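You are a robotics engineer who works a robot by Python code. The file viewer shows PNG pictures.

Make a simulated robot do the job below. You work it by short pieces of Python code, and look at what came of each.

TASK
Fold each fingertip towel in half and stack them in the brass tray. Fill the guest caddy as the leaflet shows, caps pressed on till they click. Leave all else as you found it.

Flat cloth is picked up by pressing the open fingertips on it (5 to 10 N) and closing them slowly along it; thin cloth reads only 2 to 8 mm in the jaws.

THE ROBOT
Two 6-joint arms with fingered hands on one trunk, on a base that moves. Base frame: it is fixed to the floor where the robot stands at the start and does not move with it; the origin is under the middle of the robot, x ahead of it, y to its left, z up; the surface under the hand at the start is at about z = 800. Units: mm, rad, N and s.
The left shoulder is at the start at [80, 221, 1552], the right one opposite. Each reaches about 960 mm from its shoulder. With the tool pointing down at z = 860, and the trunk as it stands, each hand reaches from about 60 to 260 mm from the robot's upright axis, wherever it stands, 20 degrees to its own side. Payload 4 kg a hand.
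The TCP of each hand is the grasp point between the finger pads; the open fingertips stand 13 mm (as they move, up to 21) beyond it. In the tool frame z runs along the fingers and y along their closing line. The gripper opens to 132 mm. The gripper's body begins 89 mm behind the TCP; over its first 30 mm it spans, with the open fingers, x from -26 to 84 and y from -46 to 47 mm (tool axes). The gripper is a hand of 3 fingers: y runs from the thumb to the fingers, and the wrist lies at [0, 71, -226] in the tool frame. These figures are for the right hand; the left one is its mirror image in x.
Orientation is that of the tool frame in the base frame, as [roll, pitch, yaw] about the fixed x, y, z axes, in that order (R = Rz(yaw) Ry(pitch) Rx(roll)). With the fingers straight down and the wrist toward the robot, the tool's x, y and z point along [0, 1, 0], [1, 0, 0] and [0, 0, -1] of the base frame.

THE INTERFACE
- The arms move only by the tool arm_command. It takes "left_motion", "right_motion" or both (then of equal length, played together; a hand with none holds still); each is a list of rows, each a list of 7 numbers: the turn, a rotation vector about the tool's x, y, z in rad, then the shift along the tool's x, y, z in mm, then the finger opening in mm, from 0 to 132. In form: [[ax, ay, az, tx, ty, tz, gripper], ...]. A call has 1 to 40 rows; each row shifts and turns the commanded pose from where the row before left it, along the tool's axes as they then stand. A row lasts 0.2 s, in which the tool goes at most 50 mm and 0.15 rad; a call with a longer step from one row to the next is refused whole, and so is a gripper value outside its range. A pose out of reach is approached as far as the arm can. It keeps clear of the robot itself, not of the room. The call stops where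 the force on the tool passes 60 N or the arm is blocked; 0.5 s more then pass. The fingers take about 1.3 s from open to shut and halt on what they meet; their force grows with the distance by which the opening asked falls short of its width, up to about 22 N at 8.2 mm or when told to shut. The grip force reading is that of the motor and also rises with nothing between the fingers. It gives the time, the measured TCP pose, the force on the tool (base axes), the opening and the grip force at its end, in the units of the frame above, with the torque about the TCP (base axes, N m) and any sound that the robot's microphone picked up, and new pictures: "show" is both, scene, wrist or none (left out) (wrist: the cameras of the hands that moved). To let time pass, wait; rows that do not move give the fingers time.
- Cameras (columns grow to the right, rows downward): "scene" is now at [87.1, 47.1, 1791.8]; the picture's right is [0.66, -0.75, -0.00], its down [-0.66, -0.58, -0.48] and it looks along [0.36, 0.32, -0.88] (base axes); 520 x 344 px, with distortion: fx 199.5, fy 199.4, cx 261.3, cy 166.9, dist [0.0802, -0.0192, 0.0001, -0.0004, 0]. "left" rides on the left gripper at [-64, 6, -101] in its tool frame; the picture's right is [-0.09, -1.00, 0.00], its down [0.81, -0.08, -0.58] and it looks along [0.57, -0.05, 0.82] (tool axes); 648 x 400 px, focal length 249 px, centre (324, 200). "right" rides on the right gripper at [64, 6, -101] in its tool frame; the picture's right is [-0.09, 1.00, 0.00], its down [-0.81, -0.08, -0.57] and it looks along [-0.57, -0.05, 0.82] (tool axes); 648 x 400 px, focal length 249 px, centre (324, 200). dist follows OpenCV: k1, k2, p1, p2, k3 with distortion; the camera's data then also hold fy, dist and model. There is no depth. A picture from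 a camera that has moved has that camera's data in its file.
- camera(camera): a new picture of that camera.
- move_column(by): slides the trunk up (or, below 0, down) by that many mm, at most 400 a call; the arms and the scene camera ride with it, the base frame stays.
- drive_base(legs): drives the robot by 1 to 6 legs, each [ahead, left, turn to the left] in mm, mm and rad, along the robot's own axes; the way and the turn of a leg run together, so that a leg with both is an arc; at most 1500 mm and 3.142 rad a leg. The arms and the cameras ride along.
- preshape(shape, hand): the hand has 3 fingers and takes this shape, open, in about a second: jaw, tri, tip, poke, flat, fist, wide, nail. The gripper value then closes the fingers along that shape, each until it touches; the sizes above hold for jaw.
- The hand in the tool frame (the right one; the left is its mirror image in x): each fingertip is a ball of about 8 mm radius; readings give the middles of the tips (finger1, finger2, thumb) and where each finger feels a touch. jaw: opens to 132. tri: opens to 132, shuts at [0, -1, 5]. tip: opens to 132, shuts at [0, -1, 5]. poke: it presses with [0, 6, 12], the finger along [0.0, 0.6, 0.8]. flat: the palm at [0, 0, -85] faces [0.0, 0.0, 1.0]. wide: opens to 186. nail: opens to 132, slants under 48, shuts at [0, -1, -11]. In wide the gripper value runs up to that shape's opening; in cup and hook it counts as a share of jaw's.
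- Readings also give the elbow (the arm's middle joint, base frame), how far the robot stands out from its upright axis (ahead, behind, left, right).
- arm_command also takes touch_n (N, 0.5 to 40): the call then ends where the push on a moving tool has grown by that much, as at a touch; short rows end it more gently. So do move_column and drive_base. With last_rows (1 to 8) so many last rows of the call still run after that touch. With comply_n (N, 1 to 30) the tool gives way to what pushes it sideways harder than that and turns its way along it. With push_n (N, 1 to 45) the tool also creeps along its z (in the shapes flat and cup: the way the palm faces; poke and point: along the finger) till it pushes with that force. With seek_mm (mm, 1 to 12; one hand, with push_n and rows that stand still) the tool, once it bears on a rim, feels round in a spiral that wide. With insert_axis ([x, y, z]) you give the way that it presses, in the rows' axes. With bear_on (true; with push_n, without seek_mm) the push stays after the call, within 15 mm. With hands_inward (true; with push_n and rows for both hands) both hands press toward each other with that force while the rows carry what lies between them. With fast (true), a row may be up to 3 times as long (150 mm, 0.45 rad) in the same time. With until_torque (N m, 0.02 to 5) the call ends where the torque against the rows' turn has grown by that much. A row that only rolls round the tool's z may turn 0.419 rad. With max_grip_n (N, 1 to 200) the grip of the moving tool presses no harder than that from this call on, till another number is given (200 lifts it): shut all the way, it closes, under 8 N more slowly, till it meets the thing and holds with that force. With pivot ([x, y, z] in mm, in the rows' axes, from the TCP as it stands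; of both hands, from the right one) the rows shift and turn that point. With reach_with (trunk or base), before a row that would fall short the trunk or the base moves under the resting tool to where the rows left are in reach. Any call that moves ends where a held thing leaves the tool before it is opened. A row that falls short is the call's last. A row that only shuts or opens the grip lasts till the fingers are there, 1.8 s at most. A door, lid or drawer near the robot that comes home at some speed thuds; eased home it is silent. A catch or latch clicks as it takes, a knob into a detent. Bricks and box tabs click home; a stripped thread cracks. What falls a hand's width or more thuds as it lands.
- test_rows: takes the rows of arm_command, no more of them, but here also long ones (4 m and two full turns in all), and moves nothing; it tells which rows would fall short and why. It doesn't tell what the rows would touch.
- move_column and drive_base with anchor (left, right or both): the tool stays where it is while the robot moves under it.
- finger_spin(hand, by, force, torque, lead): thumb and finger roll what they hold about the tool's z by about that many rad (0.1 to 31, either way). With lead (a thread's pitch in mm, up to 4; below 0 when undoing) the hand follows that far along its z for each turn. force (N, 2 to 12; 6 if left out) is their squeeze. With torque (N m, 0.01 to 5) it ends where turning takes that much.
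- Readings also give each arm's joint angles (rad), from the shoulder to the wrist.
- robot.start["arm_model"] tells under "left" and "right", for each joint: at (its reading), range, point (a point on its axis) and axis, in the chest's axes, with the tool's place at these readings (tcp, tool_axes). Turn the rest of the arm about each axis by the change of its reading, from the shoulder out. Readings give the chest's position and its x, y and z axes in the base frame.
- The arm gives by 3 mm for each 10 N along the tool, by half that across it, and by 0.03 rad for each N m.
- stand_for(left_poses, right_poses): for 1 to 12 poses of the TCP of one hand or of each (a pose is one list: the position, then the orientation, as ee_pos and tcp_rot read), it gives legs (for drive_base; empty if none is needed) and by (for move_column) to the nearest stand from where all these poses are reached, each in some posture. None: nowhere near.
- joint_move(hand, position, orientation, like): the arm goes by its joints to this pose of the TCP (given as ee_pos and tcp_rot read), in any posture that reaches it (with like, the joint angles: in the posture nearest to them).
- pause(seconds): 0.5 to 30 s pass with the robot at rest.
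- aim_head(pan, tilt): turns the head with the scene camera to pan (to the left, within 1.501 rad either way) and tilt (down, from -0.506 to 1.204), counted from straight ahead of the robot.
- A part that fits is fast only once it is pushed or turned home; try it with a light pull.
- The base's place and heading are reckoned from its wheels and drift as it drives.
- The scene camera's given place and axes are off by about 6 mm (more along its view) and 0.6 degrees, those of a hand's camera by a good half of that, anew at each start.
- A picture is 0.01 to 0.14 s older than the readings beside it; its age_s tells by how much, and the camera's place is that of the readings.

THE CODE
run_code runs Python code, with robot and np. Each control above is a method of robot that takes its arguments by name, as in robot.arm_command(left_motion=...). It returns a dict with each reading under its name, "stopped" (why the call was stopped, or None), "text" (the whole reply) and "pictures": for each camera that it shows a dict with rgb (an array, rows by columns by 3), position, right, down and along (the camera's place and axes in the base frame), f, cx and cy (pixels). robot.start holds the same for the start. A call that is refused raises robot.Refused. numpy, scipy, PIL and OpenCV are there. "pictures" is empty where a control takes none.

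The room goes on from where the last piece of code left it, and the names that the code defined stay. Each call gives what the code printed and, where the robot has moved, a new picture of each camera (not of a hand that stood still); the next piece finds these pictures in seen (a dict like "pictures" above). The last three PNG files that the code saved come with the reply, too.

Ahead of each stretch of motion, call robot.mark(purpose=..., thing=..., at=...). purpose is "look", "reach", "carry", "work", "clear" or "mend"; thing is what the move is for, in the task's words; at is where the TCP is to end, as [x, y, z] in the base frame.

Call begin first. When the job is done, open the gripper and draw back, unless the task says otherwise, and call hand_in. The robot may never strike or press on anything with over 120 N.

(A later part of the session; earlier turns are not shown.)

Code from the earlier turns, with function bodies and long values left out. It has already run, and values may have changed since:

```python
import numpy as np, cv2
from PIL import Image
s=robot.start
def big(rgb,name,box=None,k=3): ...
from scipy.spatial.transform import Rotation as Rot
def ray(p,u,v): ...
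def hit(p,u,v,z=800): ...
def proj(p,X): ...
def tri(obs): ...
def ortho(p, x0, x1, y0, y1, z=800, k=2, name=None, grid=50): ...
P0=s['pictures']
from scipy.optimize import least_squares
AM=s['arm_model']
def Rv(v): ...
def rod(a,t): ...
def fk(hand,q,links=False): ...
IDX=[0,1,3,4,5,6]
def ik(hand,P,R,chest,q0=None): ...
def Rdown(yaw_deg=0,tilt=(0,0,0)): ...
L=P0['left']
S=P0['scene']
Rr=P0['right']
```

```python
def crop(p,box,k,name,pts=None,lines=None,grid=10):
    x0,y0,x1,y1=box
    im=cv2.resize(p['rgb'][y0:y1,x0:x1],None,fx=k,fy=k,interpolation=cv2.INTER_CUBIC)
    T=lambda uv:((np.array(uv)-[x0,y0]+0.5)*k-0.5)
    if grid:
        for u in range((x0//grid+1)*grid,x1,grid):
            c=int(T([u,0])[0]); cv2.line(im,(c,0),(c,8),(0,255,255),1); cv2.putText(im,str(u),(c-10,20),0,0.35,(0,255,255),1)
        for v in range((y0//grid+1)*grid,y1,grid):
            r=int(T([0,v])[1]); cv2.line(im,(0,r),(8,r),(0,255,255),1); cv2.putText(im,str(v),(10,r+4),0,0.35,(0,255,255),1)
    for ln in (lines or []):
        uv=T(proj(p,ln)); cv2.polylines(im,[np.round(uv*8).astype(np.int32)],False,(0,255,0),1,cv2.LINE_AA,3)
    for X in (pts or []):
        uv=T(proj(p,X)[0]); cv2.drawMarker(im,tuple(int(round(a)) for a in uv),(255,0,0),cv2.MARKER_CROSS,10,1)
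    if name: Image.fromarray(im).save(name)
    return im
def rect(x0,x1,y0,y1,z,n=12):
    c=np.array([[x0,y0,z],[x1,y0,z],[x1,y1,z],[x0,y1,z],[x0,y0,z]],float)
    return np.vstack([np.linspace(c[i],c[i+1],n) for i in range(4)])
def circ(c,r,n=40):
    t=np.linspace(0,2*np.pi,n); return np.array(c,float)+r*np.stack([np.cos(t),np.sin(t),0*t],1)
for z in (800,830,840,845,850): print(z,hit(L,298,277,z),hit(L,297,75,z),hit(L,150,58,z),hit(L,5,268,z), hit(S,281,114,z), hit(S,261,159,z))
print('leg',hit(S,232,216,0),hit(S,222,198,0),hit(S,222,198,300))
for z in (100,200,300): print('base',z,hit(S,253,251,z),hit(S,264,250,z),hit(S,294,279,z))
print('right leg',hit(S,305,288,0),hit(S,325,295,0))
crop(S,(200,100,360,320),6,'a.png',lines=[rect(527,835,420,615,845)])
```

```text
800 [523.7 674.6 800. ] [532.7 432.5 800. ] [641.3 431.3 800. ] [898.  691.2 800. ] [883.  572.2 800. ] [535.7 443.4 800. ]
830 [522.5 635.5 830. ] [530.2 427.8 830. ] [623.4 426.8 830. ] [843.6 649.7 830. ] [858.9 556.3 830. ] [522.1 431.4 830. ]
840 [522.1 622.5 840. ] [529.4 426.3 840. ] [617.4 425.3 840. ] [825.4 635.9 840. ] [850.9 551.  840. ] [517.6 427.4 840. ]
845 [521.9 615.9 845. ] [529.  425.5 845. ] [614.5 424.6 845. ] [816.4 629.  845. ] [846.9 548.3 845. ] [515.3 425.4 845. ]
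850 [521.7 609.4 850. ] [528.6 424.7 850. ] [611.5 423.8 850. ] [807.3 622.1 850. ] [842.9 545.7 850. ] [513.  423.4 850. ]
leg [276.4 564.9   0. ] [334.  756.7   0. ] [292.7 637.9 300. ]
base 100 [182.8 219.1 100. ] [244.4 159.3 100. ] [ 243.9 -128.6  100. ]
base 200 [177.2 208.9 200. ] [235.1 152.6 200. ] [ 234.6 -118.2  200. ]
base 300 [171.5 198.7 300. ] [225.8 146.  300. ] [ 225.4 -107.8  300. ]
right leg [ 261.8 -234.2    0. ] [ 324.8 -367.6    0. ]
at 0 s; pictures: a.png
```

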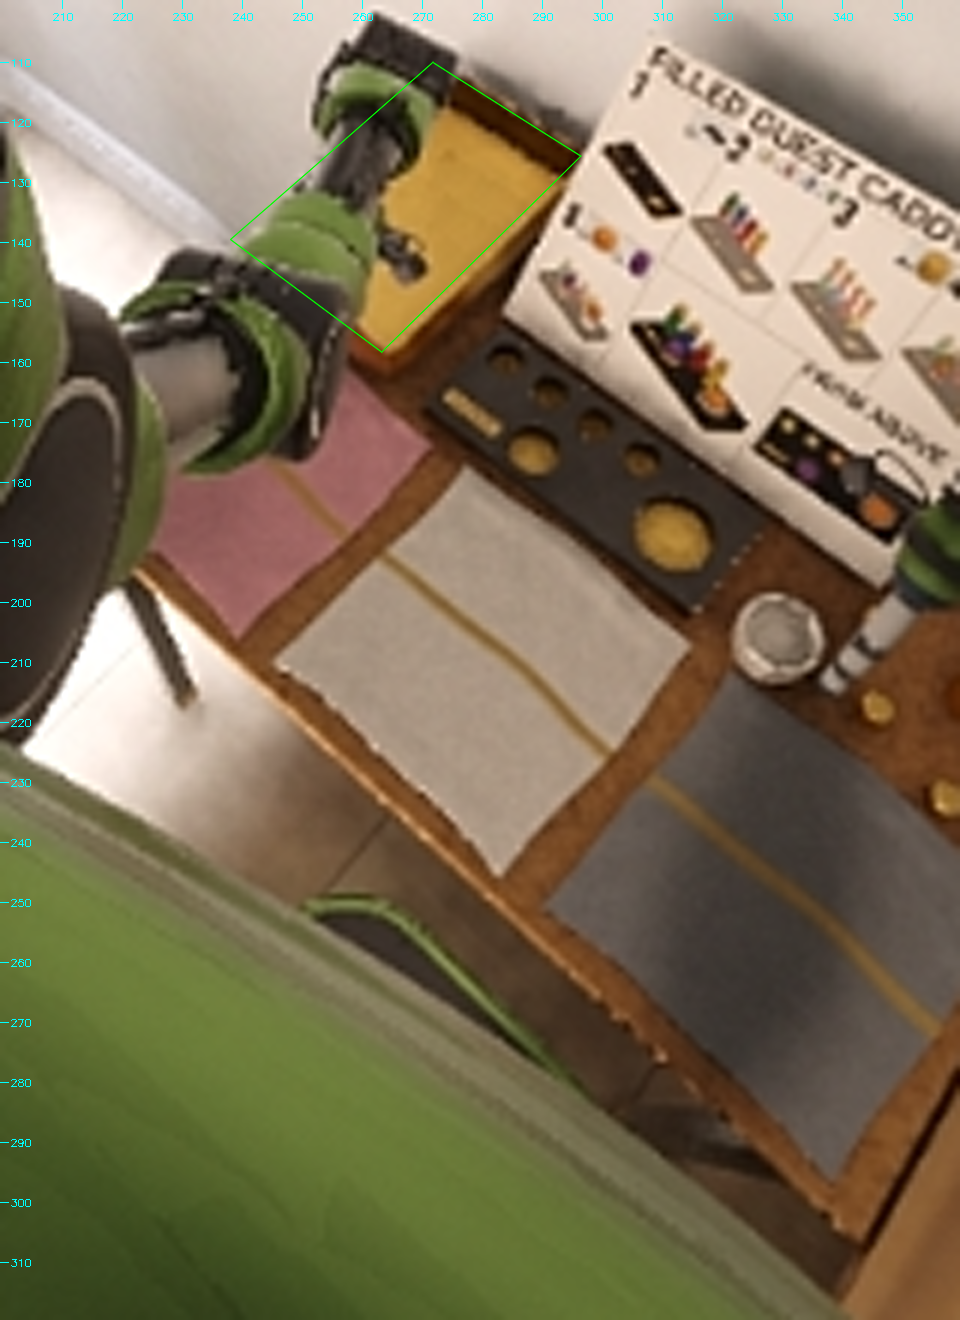

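```python
def unit(v): v=np.array(v,float); return v/np.linalg.norm(v)
def sub1(a,p,q):
    p=p-a*(a@p); q=q-a*(a@q); return np.arctan2(a@np.cross(p,q),p@q)
def wrap(a): return (a+np.pi)%(2*np.pi)-np.pi
G={}
for h in ('left','right'):
    m=AM[h]; pt=np.array(m['point']); ax=[unit(a) if np.linalg.norm(a)>.5 else None for a in m['axis']]
    Rt=np.array(m['tool_axes']).T
    G[h]=dict(pt=pt,ax=ax,Rt=Rt,Wt=Rt.T@(pt[5]-np.array(m['tcp'])),at=np.array(m['at']),rg=np.array(m['range']))
def aik(h,P,R,base=(0,0,0),ch=1552,flip=False):
    g=G[h];pt=g['pt'];ax=g['ax'];at=g['at']
    Rb=rod(np.array([0,0,1.]),base[2]); P=Rb.T@(np.array(P,float)-[base[0],base[1],0])-[5,1.5,ch]; R=Rb.T@R
    W=P+R@g['Wt']; Sh=pt[1]; d=np.linalg.norm(W-Sh)
    u=pt[3]-Sh; f=pt[5]-pt[3]; l1=np.linalg.norm(u); l2=np.linalg.norm(f)
    c=(d*d-l1*l1-l2*l2)/(2*l1*l2)
    if c>0.9995: return None,-(d-l1-l2)/100-0.05
    d3=np.arccos(c)-np.arccos(u@f/l1/l2)
    R3=rod(ax[3],d3); w=u+R3@f
    d0=sub1(ax[0],w,W-Sh); R0=rod(ax[0],d0)
    d1=sub1(ax[1],w,R0.T@(W-Sh)); R1=rod(ax[1],d1)
    M=(R0@R1@R3).T@R@g['Rt'].T
    t=M@ax[6]
    cur=np.arccos(np.clip(ax[4]@ax[6],-1,1)); new=np.arccos(np.clip(ax[4]@t,-1,1))
    q5=new if flip else -new
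    d5=q5+cur
    R5=rod(ax[5],d5); d4=sub1(ax[4],R5@ax[6],t); R4=rod(ax[4],d4)
    d6=sub1(ax[6],ax[5],(R4@R5).T@M@ax[5])
    q=at+np.array([d0,d1,0,d3,d4,d5,d6]); q[4]=wrap(q[4]); q[6]=wrap(q[6])
    mg=np.minimum(q-g['rg'][:,0],g['rg'][:,1]-q)[IDX]; mg[2]-=0.25 if mg[2]<1 else 0
    return q,mg.min()
np.set_printoptions(precision=2)
q,m=aik('right',(490,-200,805),Rdown(-90),ch=1450);print(q,m,fk('right',q)[0]+[5,1.5,1450])
q,m=aik('left',(490,200,805),Rdown(90),ch=1450);print(q,m,fk('left',q)[0]+[5,1.5,1450])
def marg(poses,base,ch): return min(aik(h,P,R,base,ch)[1] for h,P,R in poses)
def pairA(xc,y,z,tilt=0,roll=0):
    return [('left',(xc+88,y,z),Rdown(90,(roll,-tilt,0))),('right',(xc-88,y,z),Rdown(-90,(roll,-tilt,0)))]
tray=pairA(675,430,990,15)+pairA(675,550,825,15)+pairA(675,560,900,15)
for name,yc in (('pink',464),('white',176),('grey',-108)):
    ps=pairA(383,yc,815)+pairA(383,yc,980)
    print(name)
    for ch in (1550,1500,1450,1400,1350):
        print(ch,' '.join('%d:%.2f/%.2f'%(by,marg(ps,(-10,by,0),ch),marg(tray,(-10,by,0),ch)) for by in range(0,551,50)))
```

```text
[ 0.12  0.09  0.    1.44  0.69 -1.62  1.46] 0.3844314401291198 [ 490.05 -200.04  804.98]
[ 0.12  0.09  0.    1.44  0.69 -1.62  1.45] 0.3862912702808472 [490.09 200.06 804.99]
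pink
1550 0:-1.13/-2.63 50:-0.77/-2.28 100:-0.42/-1.94 150:-0.09/-1.62 200:0.12/-1.31 250:0.19/-1.10 300:0.27/-1.03 350:0.35/-0.98 400:0.36/-0.97 450:0.28/-0.98 500:0.23/-1.03 550:0.19/-1.10
1500 0:-0.84/-2.38 50:-0.46/-2.02 100:-0.10/-1.67 150:-0.05/-1.34 200:0.01/-1.02 250:0.08/-0.81 300:0.16/-0.73 350:0.24/-0.68 400:0.23/-0.66 450:0.15/-0.68 500:0.10/-0.73 550:0.06/-0.81
1450 0:-0.56/-2.15 50:-0.24/-1.78 100:-0.20/-1.42 150:-0.15/-1.08 200:-0.09/-0.76 250:-0.02/-0.53 300:0.06/-0.45 350:0.13/-0.40 400:0.12/-0.38 450:0.04/-0.40 500:-0.02/-0.45 550:-0.06/-0.53
1400 0:-0.36/-1.94 50:-0.33/-1.56 100:-0.30/-1.20 150:-0.24/-0.85 200:-0.18/-0.51 250:-0.12/-0.28 300:-0.05/-0.19 350:0.03/-0.14 400:0.03/-0.12 450:-0.06/-0.14 500:-0.13/-0.19 550:-0.17/-0.28
1350 0:-0.44/-1.76 50:-0.41/-1.37 100:-0.38/-1.00 150:-0.33/-0.64 200:-0.27/-0.29 250:-0.21/-0.05 300:-0.14/0.24 350:-0.07/0.32 400:-0.05/0.32 450:-0.14/0.26 500:-0.21/0.20 550:-0.26/-0.05
white
1550 0:0.25/-2.63 50:0.33/-2.28 100:0.38/-1.94 150:0.30/-1.62 200:0.24/-1.31 250:0.20/-1.10 300:0.18/-1.03 350:-0.09/-0.98 400:-0.33/-0.97 450:-0.59/-0.98 500:-0.87/-1.03 550:-1.18/-1.10
1500 0:0.14/-2.38 50:0.22/-2.02 100:0.25/-1.67 150:0.17/-1.34 200:0.11/-1.02 250:0.06/-0.81 300:0.04/-0.73 350:0.04/-0.68 400:-0.00/-0.66 450:-0.27/-0.68 500:-0.57/-0.73 550:-0.88/-0.81
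1450 0:0.04/-2.15 50:0.11/-1.78 100:0.14/-1.42 150:0.06/-1.08 200:-0.01/-0.76 250:-0.06/-0.53 300:-0.08/-0.45 350:-0.08/-0.40 400:-0.12/-0.38 450:-0.25/-0.40 500:-0.36/-0.45 550:-0.61/-0.53
1400 0:-0.06/-1.94 50:0.01/-1.56 100:0.05/-1.20 150:-0.04/-0.85 200:-0.11/-0.51 250:-0.16/-0.28 300:-0.19/-0.19 350:-0.19/-0.14 400:-0.24/-0.12 450:-0.36/-0.14 500:-0.47/-0.19 550:-0.55/-0.28
1350 0:-0.16/-1.76 50:-0.09/-1.37 100:-0.03/-1.00 150:-0.12/-0.64 200:-0.20/-0.29 250:-0.25/-0.05 300:-0.28/0.24 350:-0.28/0.32 400:-0.35/0.32 450:-0.46/0.26 500:-0.55/0.20 550:-0.63/-0.05
grey
1550 0:0.18/-2.63 50:0.11/-2.28 100:-0.25/-1.94 150:-0.50/-1.62 200:-0.78/-1.31 250:-1.08/-1.10 300:-1.40/-1.03 350:-1.73/-0.98 400:-2.08/-0.97 450:-2.44/-0.98 500:-2.82/-1.03 550:-3.20/-1.10
1500 0:0.05/-2.38 50:0.04/-2.02 100:0.04/-1.67 150:-0.18/-1.34 200:-0.47/-1.02 250:-0.78/-0.81 300:-1.11/-0.73 350:-1.45/-0.68 400:-1.81/-0.66 450:-2.19/-0.68 500:-2.57/-0.73 550:-2.96/-0.81
1450 0:-0.08/-2.15 50:-0.08/-1.78 100:-0.08/-1.42 150:-0.21/-1.08 200:-0.33/-0.76 250:-0.50/-0.53 300:-0.84/-0.45 350:-1.20/-0.40 400:-1.57/-0.38 450:-1.95/-0.40 500:-2.34/-0.45 550:-2.75/-0.53
1400 0:-0.18/-1.94 50:-0.19/-1.56 100:-0.20/-1.20 150:-0.33/-0.85 200:-0.44/-0.51 250:-0.52/-0.28 300:-0.60/-0.19 350:-0.96/-0.14 400:-1.34/-0.12 450:-1.74/-0.14 500:-2.14/-0.19 550:-2.55/-0.28
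1350 0:-0.27/-1.76 50:-0.28/-1.37 100:-0.31/-1.00 150:-0.43/-0.64 200:-0.53/-0.29 250:-0.60/-0.05 300:-0.66/0.24 350:-0.75/0.32 400:-1.14/0.32 450:-1.55/0.26 500:-1.96/0.20 550:-2.38/-0.05
at 0 s; pictures: none, as the robot has not moved
```

```python
def towel_poses(yc): return pairA(383,yc,812)+pairA(383,yc,870)+pairA(375,yc,970,20)
def tray_poses(t): return pairA(675,600,970,t)+pairA(675,440,970,t)+pairA(675,550,825,t)+pairA(675,475,825,t)
for name,ps in (('grey',towel_poses(-108)),('white',towel_poses(176)),('pink',towel_poses(464)),('tray15',tray_poses(15)),('tray25',tray_poses(25))):
    print(name)
    for ch in (1550,1500,1470,1440,1410,1380,1350):
        print(ch,' '.join('%d:%5.2f'%(by,marg(ps,(-5,by,0),ch)) for by in (0,50,100,200,250,280,310,340,380)))
```

```text
grey
1550 0: 0.12 50: 0.11 100:-0.24 200:-0.77 250:-1.07 280:-1.26 310:-1.46 340:-1.66 380:-1.93
1500 0:-0.03 50:-0.04 100:-0.03 200:-0.46 250:-0.77 280:-0.97 310:-1.17 340:-1.38 380:-1.66
1470 0:-0.12 50:-0.13 100:-0.11 200:-0.28 250:-0.60 280:-0.80 310:-1.01 340:-1.22 380:-1.51
1440 0:-0.20 50:-0.21 100:-0.19 200:-0.18 250:-0.44 280:-0.64 310:-0.85 340:-1.07 380:-1.36
1410 0:-0.28 50:-0.29 100:-0.27 200:-0.24 250:-0.36 280:-0.49 310:-0.70 340:-0.92 380:-1.22
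1380 0:-0.35 50:-0.37 100:-0.35 200:-0.31 250:-0.42 280:-0.46 310:-0.57 340:-0.79 380:-1.09
1350 0:-0.42 50:-0.44 100:-0.41 200:-0.37 250:-0.47 280:-0.51 310:-0.54 340:-0.66 380:-0.97
white
1550 0: 0.38 50: 0.42 100: 0.32 200: 0.18 250: 0.13 280: 0.12 310: 0.11 340: 0.03 380:-0.22
1500 0: 0.29 50: 0.28 100: 0.18 200: 0.03 250:-0.02 280:-0.03 310:-0.04 340:-0.04 380:-0.03
1470 0: 0.22 50: 0.21 100: 0.10 200:-0.05 250:-0.10 280:-0.12 310:-0.13 340:-0.13 380:-0.11
1440 0: 0.15 50: 0.14 100: 0.03 200:-0.13 250:-0.18 280:-0.20 310:-0.21 340:-0.21 380:-0.20
1410 0: 0.09 50: 0.08 100:-0.03 200:-0.20 250:-0.26 280:-0.28 310:-0.29 340:-0.29 380:-0.27
1380 0: 0.04 50: 0.02 100:-0.09 200:-0.27 250:-0.33 280:-0.35 310:-0.36 340:-0.36 380:-0.35
1350 0:-0.01 50:-0.03 100:-0.14 200:-0.34 250:-0.40 280:-0.42 310:-0.44 340:-0.44 380:-0.42
pink
1550 0:-1.14 50:-0.78 100:-0.43 200: 0.28 250: 0.33 280: 0.37 310: 0.41 340: 0.41 380: 0.33
1500 0:-0.84 50:-0.46 100:-0.10 200: 0.25 250: 0.31 280: 0.30 310: 0.29 340: 0.28 380: 0.20
1470 0:-0.67 50:-0.28 100: 0.03 200: 0.18 250: 0.23 280: 0.22 310: 0.22 340: 0.20 380: 0.12
1440 0:-0.51 50:-0.11 100:-0.03 200: 0.12 250: 0.17 280: 0.16 310: 0.15 340: 0.14 380: 0.05
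1410 0:-0.36 50:-0.14 100:-0.08 200: 0.05 250: 0.11 280: 0.09 310: 0.09 340: 0.07 380:-0.02
1380 0:-0.23 50:-0.19 100:-0.14 200:-0.01 250: 0.05 280: 0.04 310: 0.03 340: 0.02 380:-0.07
1350 0:-0.28 50:-0.24 100:-0.19 200:-0.07 250:-0.00 280:-0.01 310:-0.02 340:-0.03 380:-0.13
tray15
1550 0:-2.61 50:-2.25 100:-1.91 200:-1.29 250:-1.07 280:-1.02 310:-0.98 340:-0.95 380:-0.95
1500 0:-2.36 50:-1.99 100:-1.65 200:-1.00 250:-0.77 280:-0.72 310:-0.68 340:-0.65 380:-0.64
1470 0:-2.22 50:-1.85 100:-1.49 200:-0.83 250:-0.60 280:-0.55 310:-0.50 340:-0.48 380:-0.47
1440 0:-2.08 50:-1.71 100:-1.35 200:-0.68 250:-0.44 280:-0.38 310:-0.34 340:-0.31 380:-0.31
1410 0:-1.96 50:-1.58 100:-1.21 200:-0.53 250:-0.28 280:-0.23 310:-0.19 340:-0.16 380:-0.15
1380 0:-1.84 50:-1.46 100:-1.09 200:-0.39 250:-0.14 280:-0.09 310: 0.02 340: 0.14 380: 0.15
1350 0:-1.76 50:-1.34 100:-0.97 200:-0.26 250: 0.15 280: 0.26 310: 0.28 340: 0.30 380: 0.33
tray25
1550 0:-2.51 50:-2.16 100:-1.81 200:-1.18 250:-0.89 280:-0.82 310:-0.78 340:-0.75 380:-0.75
1500 0:-2.25 50:-1.89 100:-1.53 200:-0.87 250:-0.57 280:-0.51 310:-0.46 340:-0.43 380:-0.43
1470 0:-2.11 50:-1.73 100:-1.37 200:-0.70 250:-0.39 280:-0.33 310:-0.28 340:-0.25 380:-0.25
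1440 0:-1.97 50:-1.59 100:-1.22 200:-0.54 250:-0.22 280:-0.15 310:-0.11 340:-0.08 380:-0.07
1410 0:-1.84 50:-1.45 100:-1.08 200:-0.38 250:-0.06 280: 0.19 310: 0.27 340: 0.32 380: 0.32
1380 0:-1.71 50:-1.32 100:-0.95 200:-0.24 250: 0.33 280: 0.39 310: 0.41 340: 0.43 380: 0.46
1350 0:-1.60 50:-1.20 100:-0.82 200:-0.10 250: 0.32 280: 0.34 310: 0.35 340: 0.38 380: 0.41
at 0 s; pictures: none, as the robot has not moved
```

```python
from scipy.spatial.transform import Slerp
from scipy.ndimage import gaussian_filter1d
ST=dict(s)
def upd(r):
    for k,v in r.items():
        if k!='pictures': ST[k]=v
    return r
def pose(h): return np.array(ST[h+'_ee_pos'],float),Rot.from_euler('xyz',ST[h+'_tcp_rot']).as_matrix()
GR={'left':132.,'right':132.}
def plan(W,v=40,w=0.12,n=None,smooth=0.06,ease=True):
    # W: {hand:[(P,R,grip),...]} same count for each hand
    full={h:[(*pose(h),GR[h])]+[(np.array(P,float),R,g) for P,R,g in W[h]] for h in W}
    K=len(next(iter(full.values())))
    c=[0]
    for i in range(1,K):
        c.append(c[-1]+max(0.3,max(max(np.linalg.norm(f[i][0]-f[i-1][0])/v,Rot.from_matrix(f[i-1][1].T@f[i][1]).magnitude()/w) for f in full.values())))
    c=np.array(c); T=c[-1]
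    N=n or int(np.ceil(T+(2 if ease and T>2 else 0)))
    t=np.arange(1,N+1)/N
    if ease and N>3:
        a=min(0.5,2/N); t=np.where(t<a,t*t/(2*a),np.where(t>1-a,1-a-(1-t)**2/(2*a),t-a/2))/(1-a)
    t=np.clip(t*T,0,T); out={}; traj={}
    for h,f in full.items():
        tt=np.linspace(0,T,401); PP=np.stack([np.interp(tt,c,[x[0][j] for x in f]) for j in range(3)],1)
        if K>2 and smooth:
            pad=200; E=np.vstack([2*PP[0]-PP[pad:0:-1],PP,2*PP[-1]-PP[-2:-pad-2:-1]])
            PP=gaussian_filter1d(E,min(45,400*min(smooth,0.5/T)),axis=0)[pad:-pad]
        Ps=np.stack([np.interp(t,tt,PP[:,j]) for j in range(3)],1); Ps[-1]=f[-1][0]
        Rs=Slerp(c,Rot.from_matrix([x[1] for x in f]))(t).as_matrix(); gs=np.interp(t,c,[x[2] for x in f])
        P,R=f[0][:2]; rows=[]
        for Pn,Rn,g in zip(Ps,Rs,gs):
            rows.append([*Rot.from_matrix(R.T@Rn).as_rotvec(),*(R.T@(Pn-P)),float(g)]); P,R=Pn,Rn
        out[h+'_motion']=[[float(a) for a in r] for r in rows]; traj[h]=list(zip(Ps,Rs,gs))
    return out,traj
def brief(r,hands=('left','right')):
    print('t',r.get('t'),'stopped:',r.get('stopped'))
    for h in hands:
        print(' ',h,np.array(ST[h+'_ee_pos']),np.round(ST[h+'_tcp_rot'],3).tolist(),'F',ST[h+'_wrist_force'],'w',ST[h+'_width'],'gf',ST[h+'_grip_force'],'tips',ST[h+'_fingertips'])
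    ex=[l for l in r.get('text','').split('\n') if not any(l.startswith(a) for a in ('t:','left_ee','left_tcp','left_wr','left_ft','left_wi','left_gr','left_sh','left_fingertips','left_jo','left_el','right_ee','right_tcp','right_wr','right_ft','right_wi','right_gr','right_sh','right_fingertips','right_jo','right_el','trunk','stands','chest axes','head'))]
    print('  ',' | '.join(ex))
def check(traj):
    b=ST['robot x, y, heading']; ch=ST['chest position'][2]
    for h,tr in traj.items():
        r=[aik(h,P,R,b,ch) for P,R,g in tr]
        print(h,'rows',len(tr),'margins',np.round([m for q,m in r],2).tolist())
def test(W,**k):
    rows,traj=plan(W,**k); check(traj); print(robot.test_rows(**rows)['text'])
def go(W,v=40,w=0.12,n=None,smooth=0.06,ease=True,quiet=False,**k):
    rows,traj=plan(W,v,w,n,smooth,ease)
    r=upd(robot.arm_command(**rows,**k))
    for h in W: GR[h]=W[h][-1][2]
    if not quiet: brief(r,list(W))
    return r
# grey towel outline from the right hand picture
crop(Rr,(0,30,320,290),4,'a.png',grid=20)
for uv in [(248,54),(291,260),(110,68),(204,266),(0,73)]: print(hit(Rr,*uv,802))
W={'left':[((480,200,930),Rdown(50),90),((471,-107,880),Rdown(90),56)],'right':[((380,-80,930),Rdown(-55),90),((295,-107,880),Rdown(-90),56)]}
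test(W)
```

```text
[508.22  16.59 802.  ]
[ 501.49 -235.58  802.  ]
[387.94  17.32 802.  ]
[ 374.38 -236.73  802.  ]
[290.97  22.42 802.  ]
left rows 18 margins [0.04, -0.03, -0.09, -0.14, -0.17, -0.17, -0.15, -0.11, -0.04, 0.05, 0.16, 0.28, 0.41, 0.54, 0.67, 0.8, 0.9, 0.94]
right rows 18 margins [-0.0, -0.04, -0.07, -0.06, -0.05, -0.01, 0.03, 0.09, 0.15, 0.21, 0.27, 0.33, 0.4, 0.46, 0.5, 0.49, 0.49, 0.48]
left hand would fall short: row 2, 3, 4, 5, 6, 7, 8, 9, 10, 11, 12, 13, 14, 15, 16, 17, 18 (row 2: joint 5 at its end (1 is at the shoulder); short by 13.0 mm and 0.035 rad; another posture of the arm reaches the last pose; with reach_with the robot looks for a place from which the rows are in reach)
right hand would fall short: row 1, 2, 3, 4, 5, 6, 7, 8, 9 (row 1: joint 5 at its end (1 is at the shoulder); short by 5.0 mm and 0.017 rad; another posture of the arm reaches the last pose; with reach_with the robot looks for a place from which the rows are in reach)
left fingertips at the last pose, as now bent (base frame): [[482.0, -33.0, 876.0], [458.0, -33.0, 876.0], [470.0, -182.0, 876.0]]
right fingertips at the last pose, as now bent (base frame): [[306.0, -182.0, 877.0], [282.0, -182.0, 877.0], [294.0, -33.0, 878.0]]
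at 0 s; pictures: scene, a.png
```

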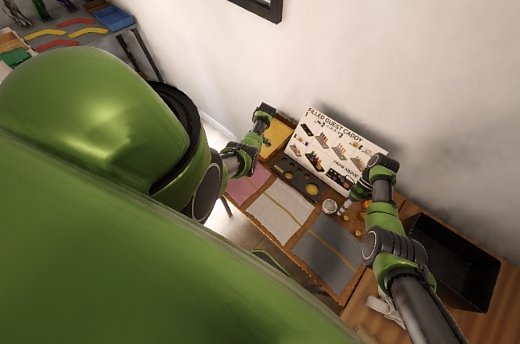

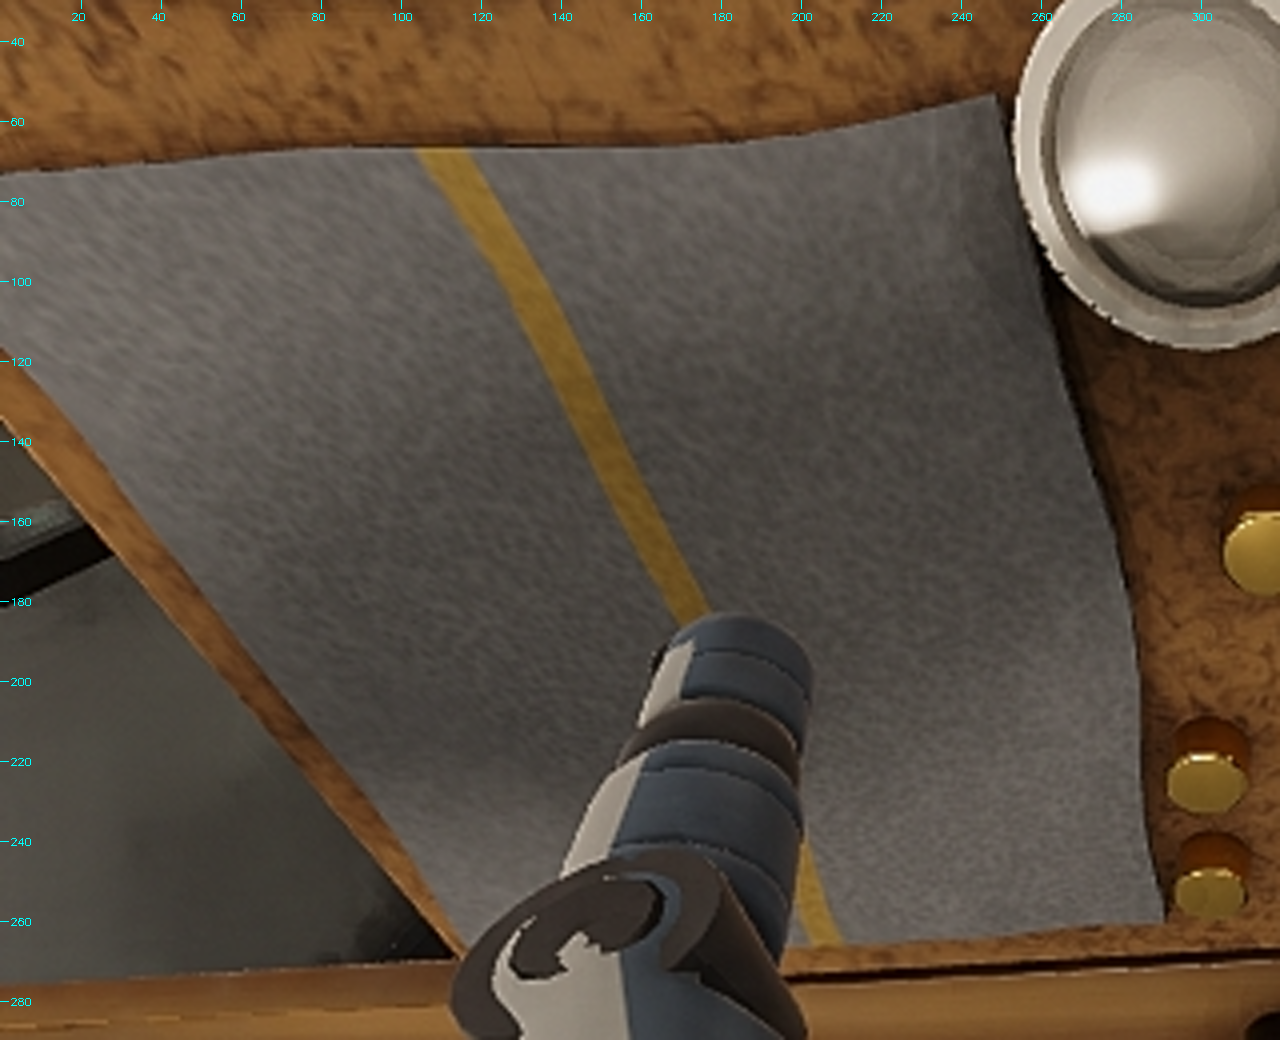

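```python
W={'left':[((490,370,915),Rdown(25,(0,-15,0)),110),((475,130,905),Rdown(75,(0,-8,0)),75),((471,-111,875),Rdown(90),56)],
   'right':[((510,-55,935),Rdown(-25,(0,-12,0)),110),((350,-95,910),Rdown(-75,(0,-5,0)),75),((295,-104,875),Rdown(-90),56)]}
test(W)
```

```text
left rows 20 margins [0.05, 0.0, -0.03, -0.03, -0.02, -0.01, 0.0, 0.04, 0.09, 0.16, 0.25, 0.35, 0.45, 0.54, 0.62, 0.7, 0.79, 0.87, 0.93, 0.96]
right rows 20 margins [0.0, -0.02, -0.01, 0.02, 0.07, 0.11, 0.14, 0.18, 0.24, 0.29, 0.36, 0.43, 0.49, 0.49, 0.49, 0.49, 0.49, 0.5, 0.5, 0.5]
left hand would fall short: row 3, 4, 5, 6, 7, 8, 9, 10, 11, 12, 13, 14, 15, 16, 17, 18, 19 (row 3: joint 5 at its end (1 is at the shoulder); short by 23.0 mm and 0.122 rad; another posture of the arm reaches the last pose; with reach_with the robot looks for a place from which the rows are in reach)
right hand would fall short: row 2, 3, 4, 5, 6, 7, 8, 9, 10, 11, 12 (row 2: joint 5 at its end (1 is at the shoulder); short by 12.0 mm and 0.087 rad; another posture of the arm reaches the last pose; with reach_with the robot looks for a place from which the rows are in reach)
left fingertips at the last pose, as now bent (base frame): [[482.0, -37.0, 870.0], [458.0, -37.0, 870.0], [470.0, -186.0, 871.0]]
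right fingertips at the last pose, as now bent (base frame): [[306.0, -180.0, 872.0], [282.0, -180.0, 872.0], [294.0, -31.0, 873.0]]
at 0 s; pictures: scene
```

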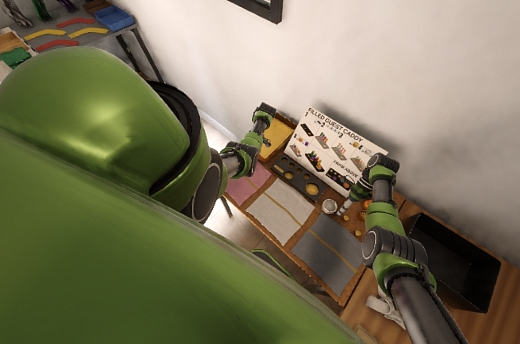

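```python
W={'left':[((520,440,915),Rdown(12,(0,-16,0)),125),((490,300,910),Rdown(65,(0,-16,0)),95),((471,-111,875),Rdown(90),56)],
   'right':[((555,-42,938),Rdown(-12,(0,-14,0)),125),((470,-70,925),Rdown(-60,(0,-12,0)),95),((295,-104,875),Rdown(-90),56)]}
test(W)
```

```text
left rows 23 margins [0.06, 0.05, 0.06, 0.08, 0.05, 0.04, 0.04, 0.05, 0.07, 0.11, 0.16, 0.22, 0.28, 0.34, 0.42, 0.49, 0.57, 0.64, 0.72, 0.8, 0.88, 0.94, 0.96]
right rows 23 margins [0.01, 0.01, 0.04, 0.09, 0.1, 0.13, 0.16, 0.2, 0.24, 0.29, 0.35, 0.39, 0.41, 0.44, 0.47, 0.5, 0.53, 0.56, 0.54, 0.53, 0.51, 0.5, 0.5]
every row is in reach
left fingertips at the last pose, as now bent (base frame): [[482.0, -37.0, 871.0], [458.0, -37.0, 871.0], [471.0, -186.0, 871.0]]
right fingertips at the last pose, as now bent (base frame): [[306.0, -179.0, 872.0], [282.0, -179.0, 872.0], [294.0, -30.0, 873.0]]
at 0 s; pictures: scene
```

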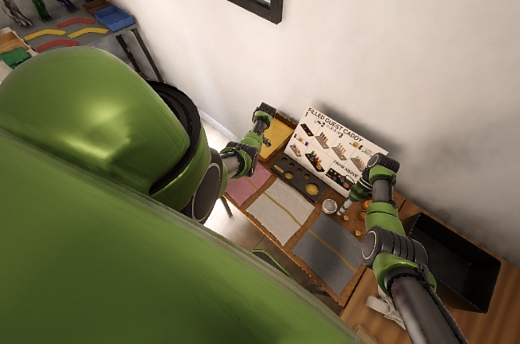

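```python
robot.mark(purpose="reach",thing="grey fingertip towel",at=[383,-107,820])
r=go(W)
print(r['text'])
```

```text
t 5.8 stopped: None
  left [ 471.2 -110.4  874.7] [3.139, 0.003, -3.137] F [0.1, -0.1, 0.3] w 56.4 gf 0.1 tips [[-11.7, 36.4, 5.2], [12.4, 36.2, 4.8], [0.3, -37.4, 3.9]]
  right [ 294.5 -105.4  875.3] [-3.139, 0.0, 0.002] F [-0.6, -0.3, -0.1] w 56.9 gf 0.1 tips [[12.5, 36.4, 4.9], [-11.8, 36.1, 5.5], [0.6, -37.1, 4.0]]
   left joints allow a turn about the tool's z of: [1.396, -0.698] | right joints allow a turn about the tool's z of: [0.873, -1.222] | robot x, y, heading: [-0.1, -0.6, 0.0] | chest position: [3.0, -0.0, 1552.8]
t: 5.8
left_ee_pos: [471.2, -110.4, 874.7]
left_tcp_rot: [3.139, 0.003, -3.137]
left_wrist_force: [0.1, -0.1, 0.3]
left_ft_torque: [0.02, 0.01, 0.03]
left_width: 56.4
left_grip_force: 0.1
left_shape: jaw
left_fingertips: [[-11.7, 36.4, 5.2], [12.4, 36.2, 4.8], [0.3, -37.4, 3.9]]
left_joint angles: [-0.59, 0.278, 0.0, 1.11, 0.654, -1.052, 1.929]
left_elbow: [195.7, 144.2, 1200.9]
right_ee_pos: [294.5, -105.4, 875.3]
right_tcp_rot: [-3.139, 0.0, 0.002]
right_wrist_force: [-0.6, -0.3, -0.1]
right_ft_torque: [0.0, 0.03, 0.0]
right_width: 56.9
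right_grip_force: 0.1
right_shape: jaw
right_fingertips: [[12.5, 36.4, 4.9], [-11.8, 36.1, 5.5], [0.6, -37.1, 4.0]]
right_joint angles: [-0.211, -0.408, 0.0, 1.824, 0.707, -1.316, 1.63]
right_elbow: [-31.7, -247.2, 1197.8]
left joints allow a turn about the tool's z of: [1.396, -0.698]
right joints allow a turn about the tool's z of: [0.873, -1.222]
trunk travel left (down, up): [-804.0, 36.0]
robot x, y, heading: [-0.1, -0.6, 0.0]
stands out: [561.0, 290.0, 319.0, 307.0]
chest position: [3.0, -0.0, 1552.8]
chest axes: [[1.0, 0.0, -0.0014], [0.0, 1.0, 0.0006], [0.0014, -0.0006, 1.0]]
head pan, tilt: [0.719, 1.065]
at 6 s; pictures: scene, right, left
```

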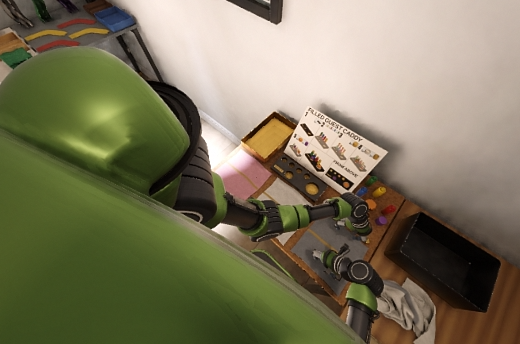

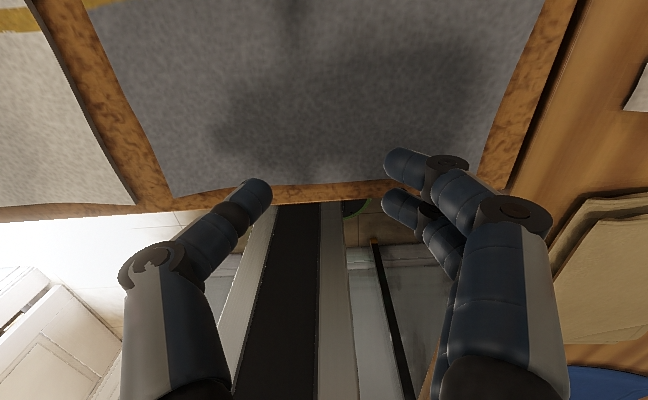

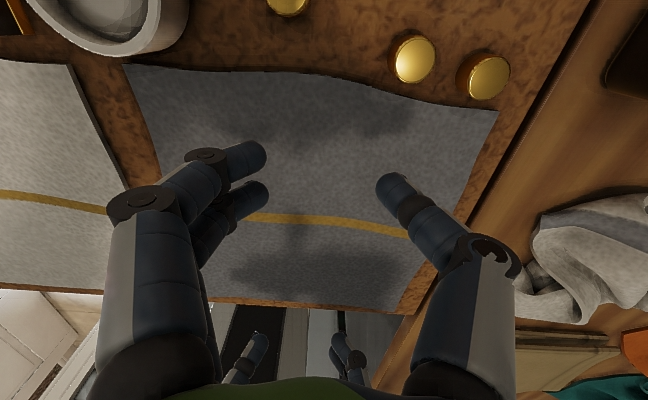

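```python
np.set_printoptions(precision=1)
HIST={'start':P0}
def keep(name):
    HIST[name]={k:dict(v) for k,v in seen.items()}; HIST[name]['ST']=dict(ST); return HIST[name]
P1=keep('grey_above')
def toolhit(h,p,u,v,x):
    P,R=pose(h); o,d=ray(p,u,v); o=R.T@(o-P); d=R.T@d; return o+d*(x-o[0])/d[0]
for uv,x in [((448,163),21),((515,210),23),((152,265),12),((398,163),12),((256,195),0),((552,240),16),((124,290),4),((120,395),4)]: print(uv,toolhit('right',P1['right'],*uv,x))
ortho(P1['scene'],450,900,-300,700,name='a.png',k=1.5)
a=ortho(P1['left'],200,620,-300,100,k=1.8,z=802);b=ortho(P1['right'],200,620,-300,100,k=1.8,z=802)
Image.fromarray(np.hstack([a,b])).save('b.png')
crop(P1['scene'],(235,95,420,240),7,'c.png')
```

```text
(448, 163) [ 21.   44.6 -23.4]
(515, 210) [ 23.   48.2 -53.5]
(152, 265) [ 12.  -50.6 -53.2]
(398, 163) [12.  32.8 -3.2]
(256, 195) [  0.  -34.3  -1. ]
(552, 240) [ 16.   56.8 -57.7]
(124, 290) [  4.  -62.4 -55.2]
(120, 395) [  4.  -44.8 -82.2]
at 6 s; pictures: a.png, b.png, c.png
```

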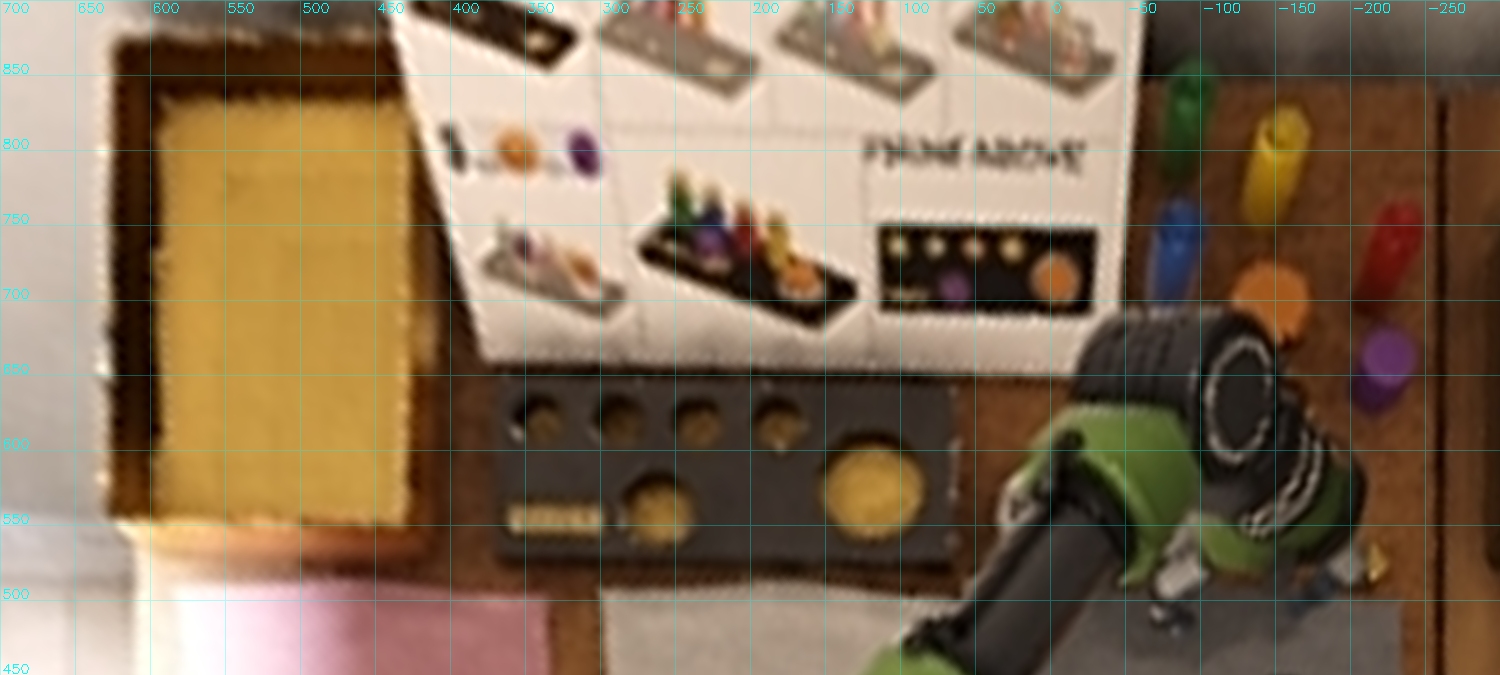

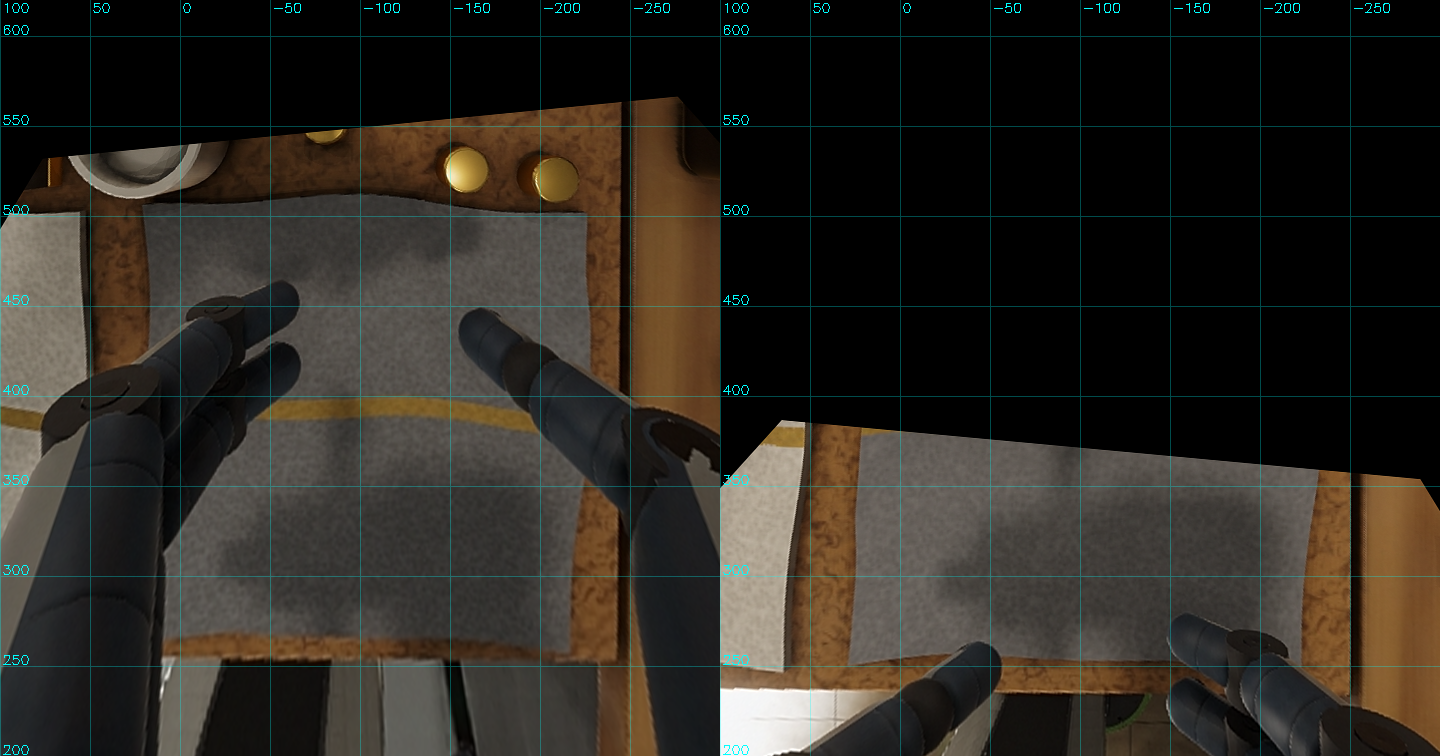

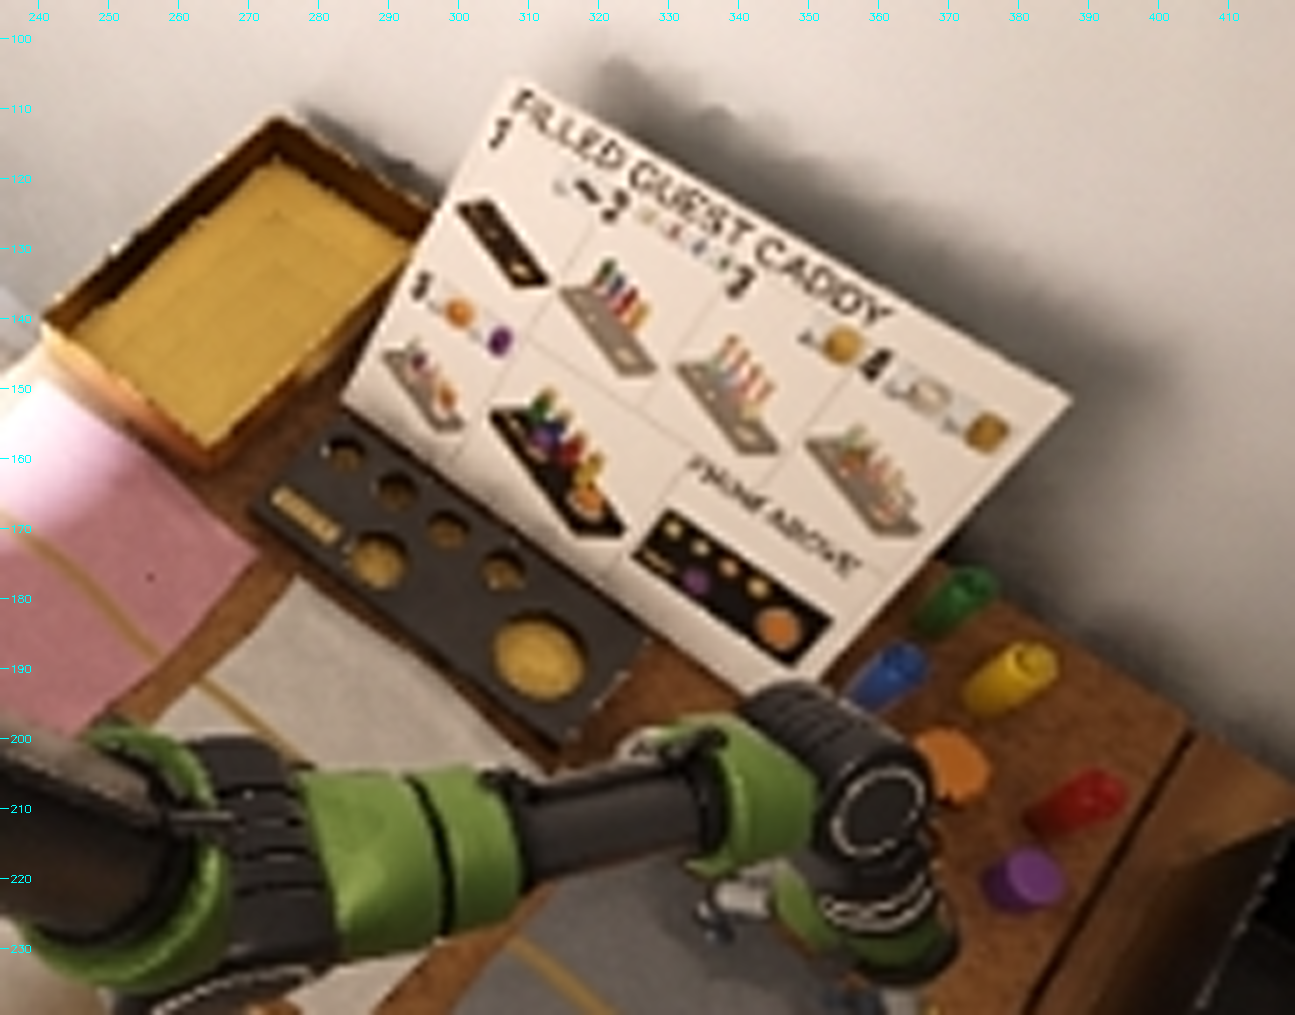

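```python
r=go({'left':[((471,-105,826),Rdown(90),50)],'right':[((295,-100,826),Rdown(-90),50)]},v=20,quiet=True)
still=lambda g,n:[[0,0,0,0,0,0,g]]*n
r=upd(robot.arm_command(left_motion=still(50,8),right_motion=still(50,8),push_n=7))
brief(r)
```

```text
t 9.9 stopped: None
  left [ 471.2 -106.5  816.9] [3.139, -0.002, 3.136] F [-0.3, 3.3, 7.0] w 51.3 gf 0.0 tips [[-12.0, 34.2, 4.9], [12.8, 34.2, 5.6], [0.3, -33.8, 4.6]]
  right [293.6 -99.1 816.6] [-3.141, 0.0, 0.002] F [-2.9, -0.2, 8.7] w 51.1 gf 0.0 tips [[11.9, 32.6, 4.7], [-12.1, 32.4, 4.5], [0.9, -33.8, 4.0]]
   left_mean force: [-0.51, 0.69, 3.86] | right_mean force: [-0.67, -0.11, 2.3] | left joints allow a turn about the tool's z of: [0.524, -0.698] | right joints allow a turn about the tool's z of: [0.873, -5.061] | robot x, y, heading: [-0.2, -0.6, 0.0] | chest position: [0.5, -0.2, 1551.8]
at 10 s; pictures: scene, right, left
```

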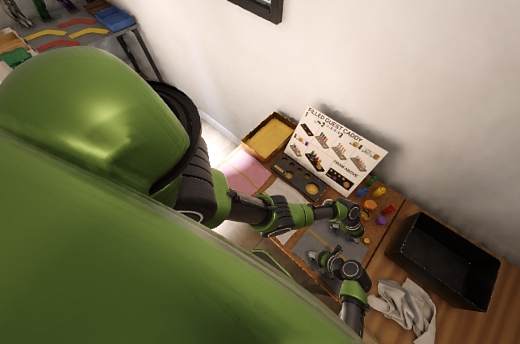

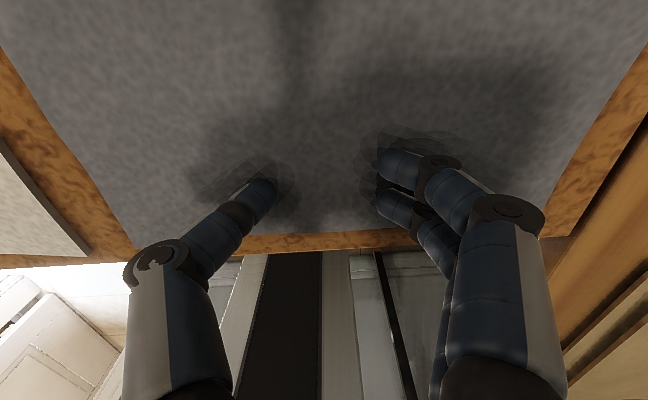

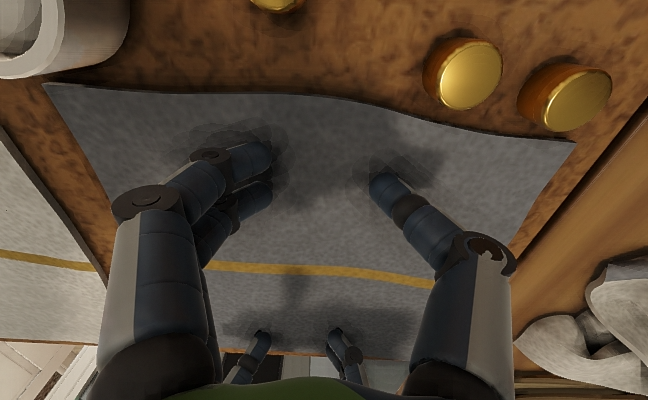

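```python
P2=keep('grey_touch')
robot.mark(purpose="work",thing="grey fingertip towel",at=[383,-103,817])
rows=[[0,0,0,0,0,0,float(g)] for g in list(np.linspace(45,0,10))+[0,0]]
r=upd(robot.arm_command(left_motion=rows,right_motion=rows,push_n=7)); GR.update(left=0,right=0)
brief(r)
```

```text
t 15.1 stopped: None
  left [ 470.8 -105.6  814.7] [3.139, -0.002, 3.137] F [-0.1, 3.7, 7.3] w 13.2 gf 21.8 tips [[-12.0, 10.1, 2.8], [11.9, 10.9, 3.1], [0.8, -10.5, 1.1]]
  right [ 295.  -100.6  814.5] [3.14, -0.004, 0.0] F [2.3, -4.0, 6.9] w 11.0 gf 22.1 tips [[12.0, 9.9, 3.2], [-12.2, 11.1, 2.8], [-0.1, -8.1, 1.2]]
   left_mean force: [-1.05, 1.7, 6.74] | right_mean force: [0.8, -1.11, 6.41] | left joints allow a turn about the tool's z of: [0.524, -0.698] | right joints allow a turn about the tool's z of: [0.873, -5.061] | robot x, y, heading: [-0.1, -0.6, 0.0] | chest position: [1.2, 0.5, 1552.3]
at 15 s; pictures: scene, right, left
```

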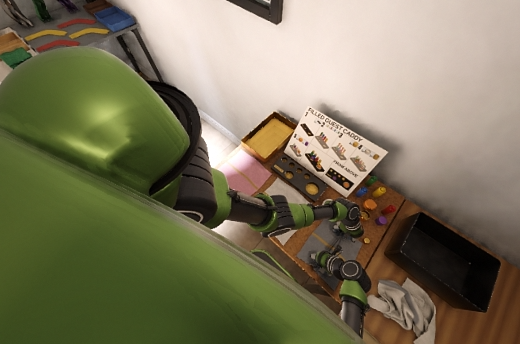

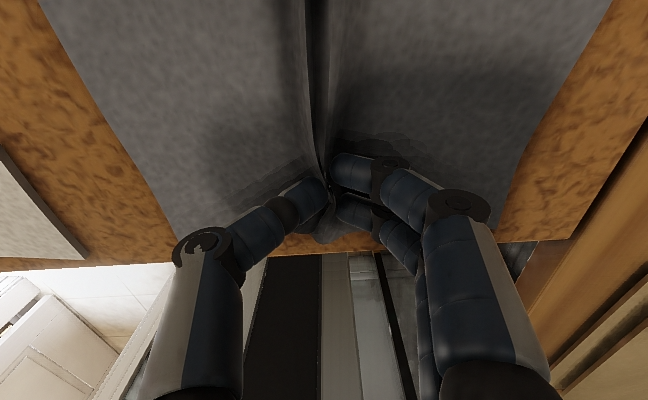

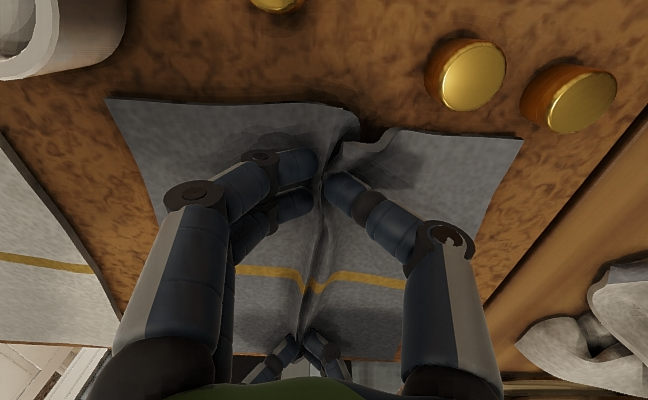

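```python
P3=keep('grey_pinch')
crop(P3['left'],(200,60,460,380),3.5,'a.png',grid=20)
crop(P3['right'],(200,0,460,280),3.5,'b.png',grid=20)
W={'left':[((468,-105,870),Rdown(90),0),((462,-103,975),Rdown(90,(0,-15,0)),0)],'right':[((292,-100,870),Rdown(-90),0),((286,-103,975),Rdown(-90,(0,-15,0)),0)]}
test(W,v=16)
```

```text
left rows 13 margins [0.51, 0.58, 0.67, 0.99, 0.96, 0.94, 0.93, 0.92, 0.91, 0.91, 0.74, 0.69, 0.68]
right rows 13 margins [0.71, 0.67, 0.61, 0.56, 0.5, 0.44, 0.38, 0.32, 0.26, 0.21, 0.16, 0.12, 0.11]
every row is in reach
left fingertips at the last pose, as now bent (base frame): [[474.0, -93.0, 973.0], [451.0, -92.0, 967.0], [462.0, -113.0, 972.0]]
right fingertips at the last pose, as now bent (base frame): [[298.0, -111.0, 972.0], [275.0, -112.0, 966.0], [286.0, -93.0, 971.0]]
at 15 s; pictures: scene, a.png, b.png
```

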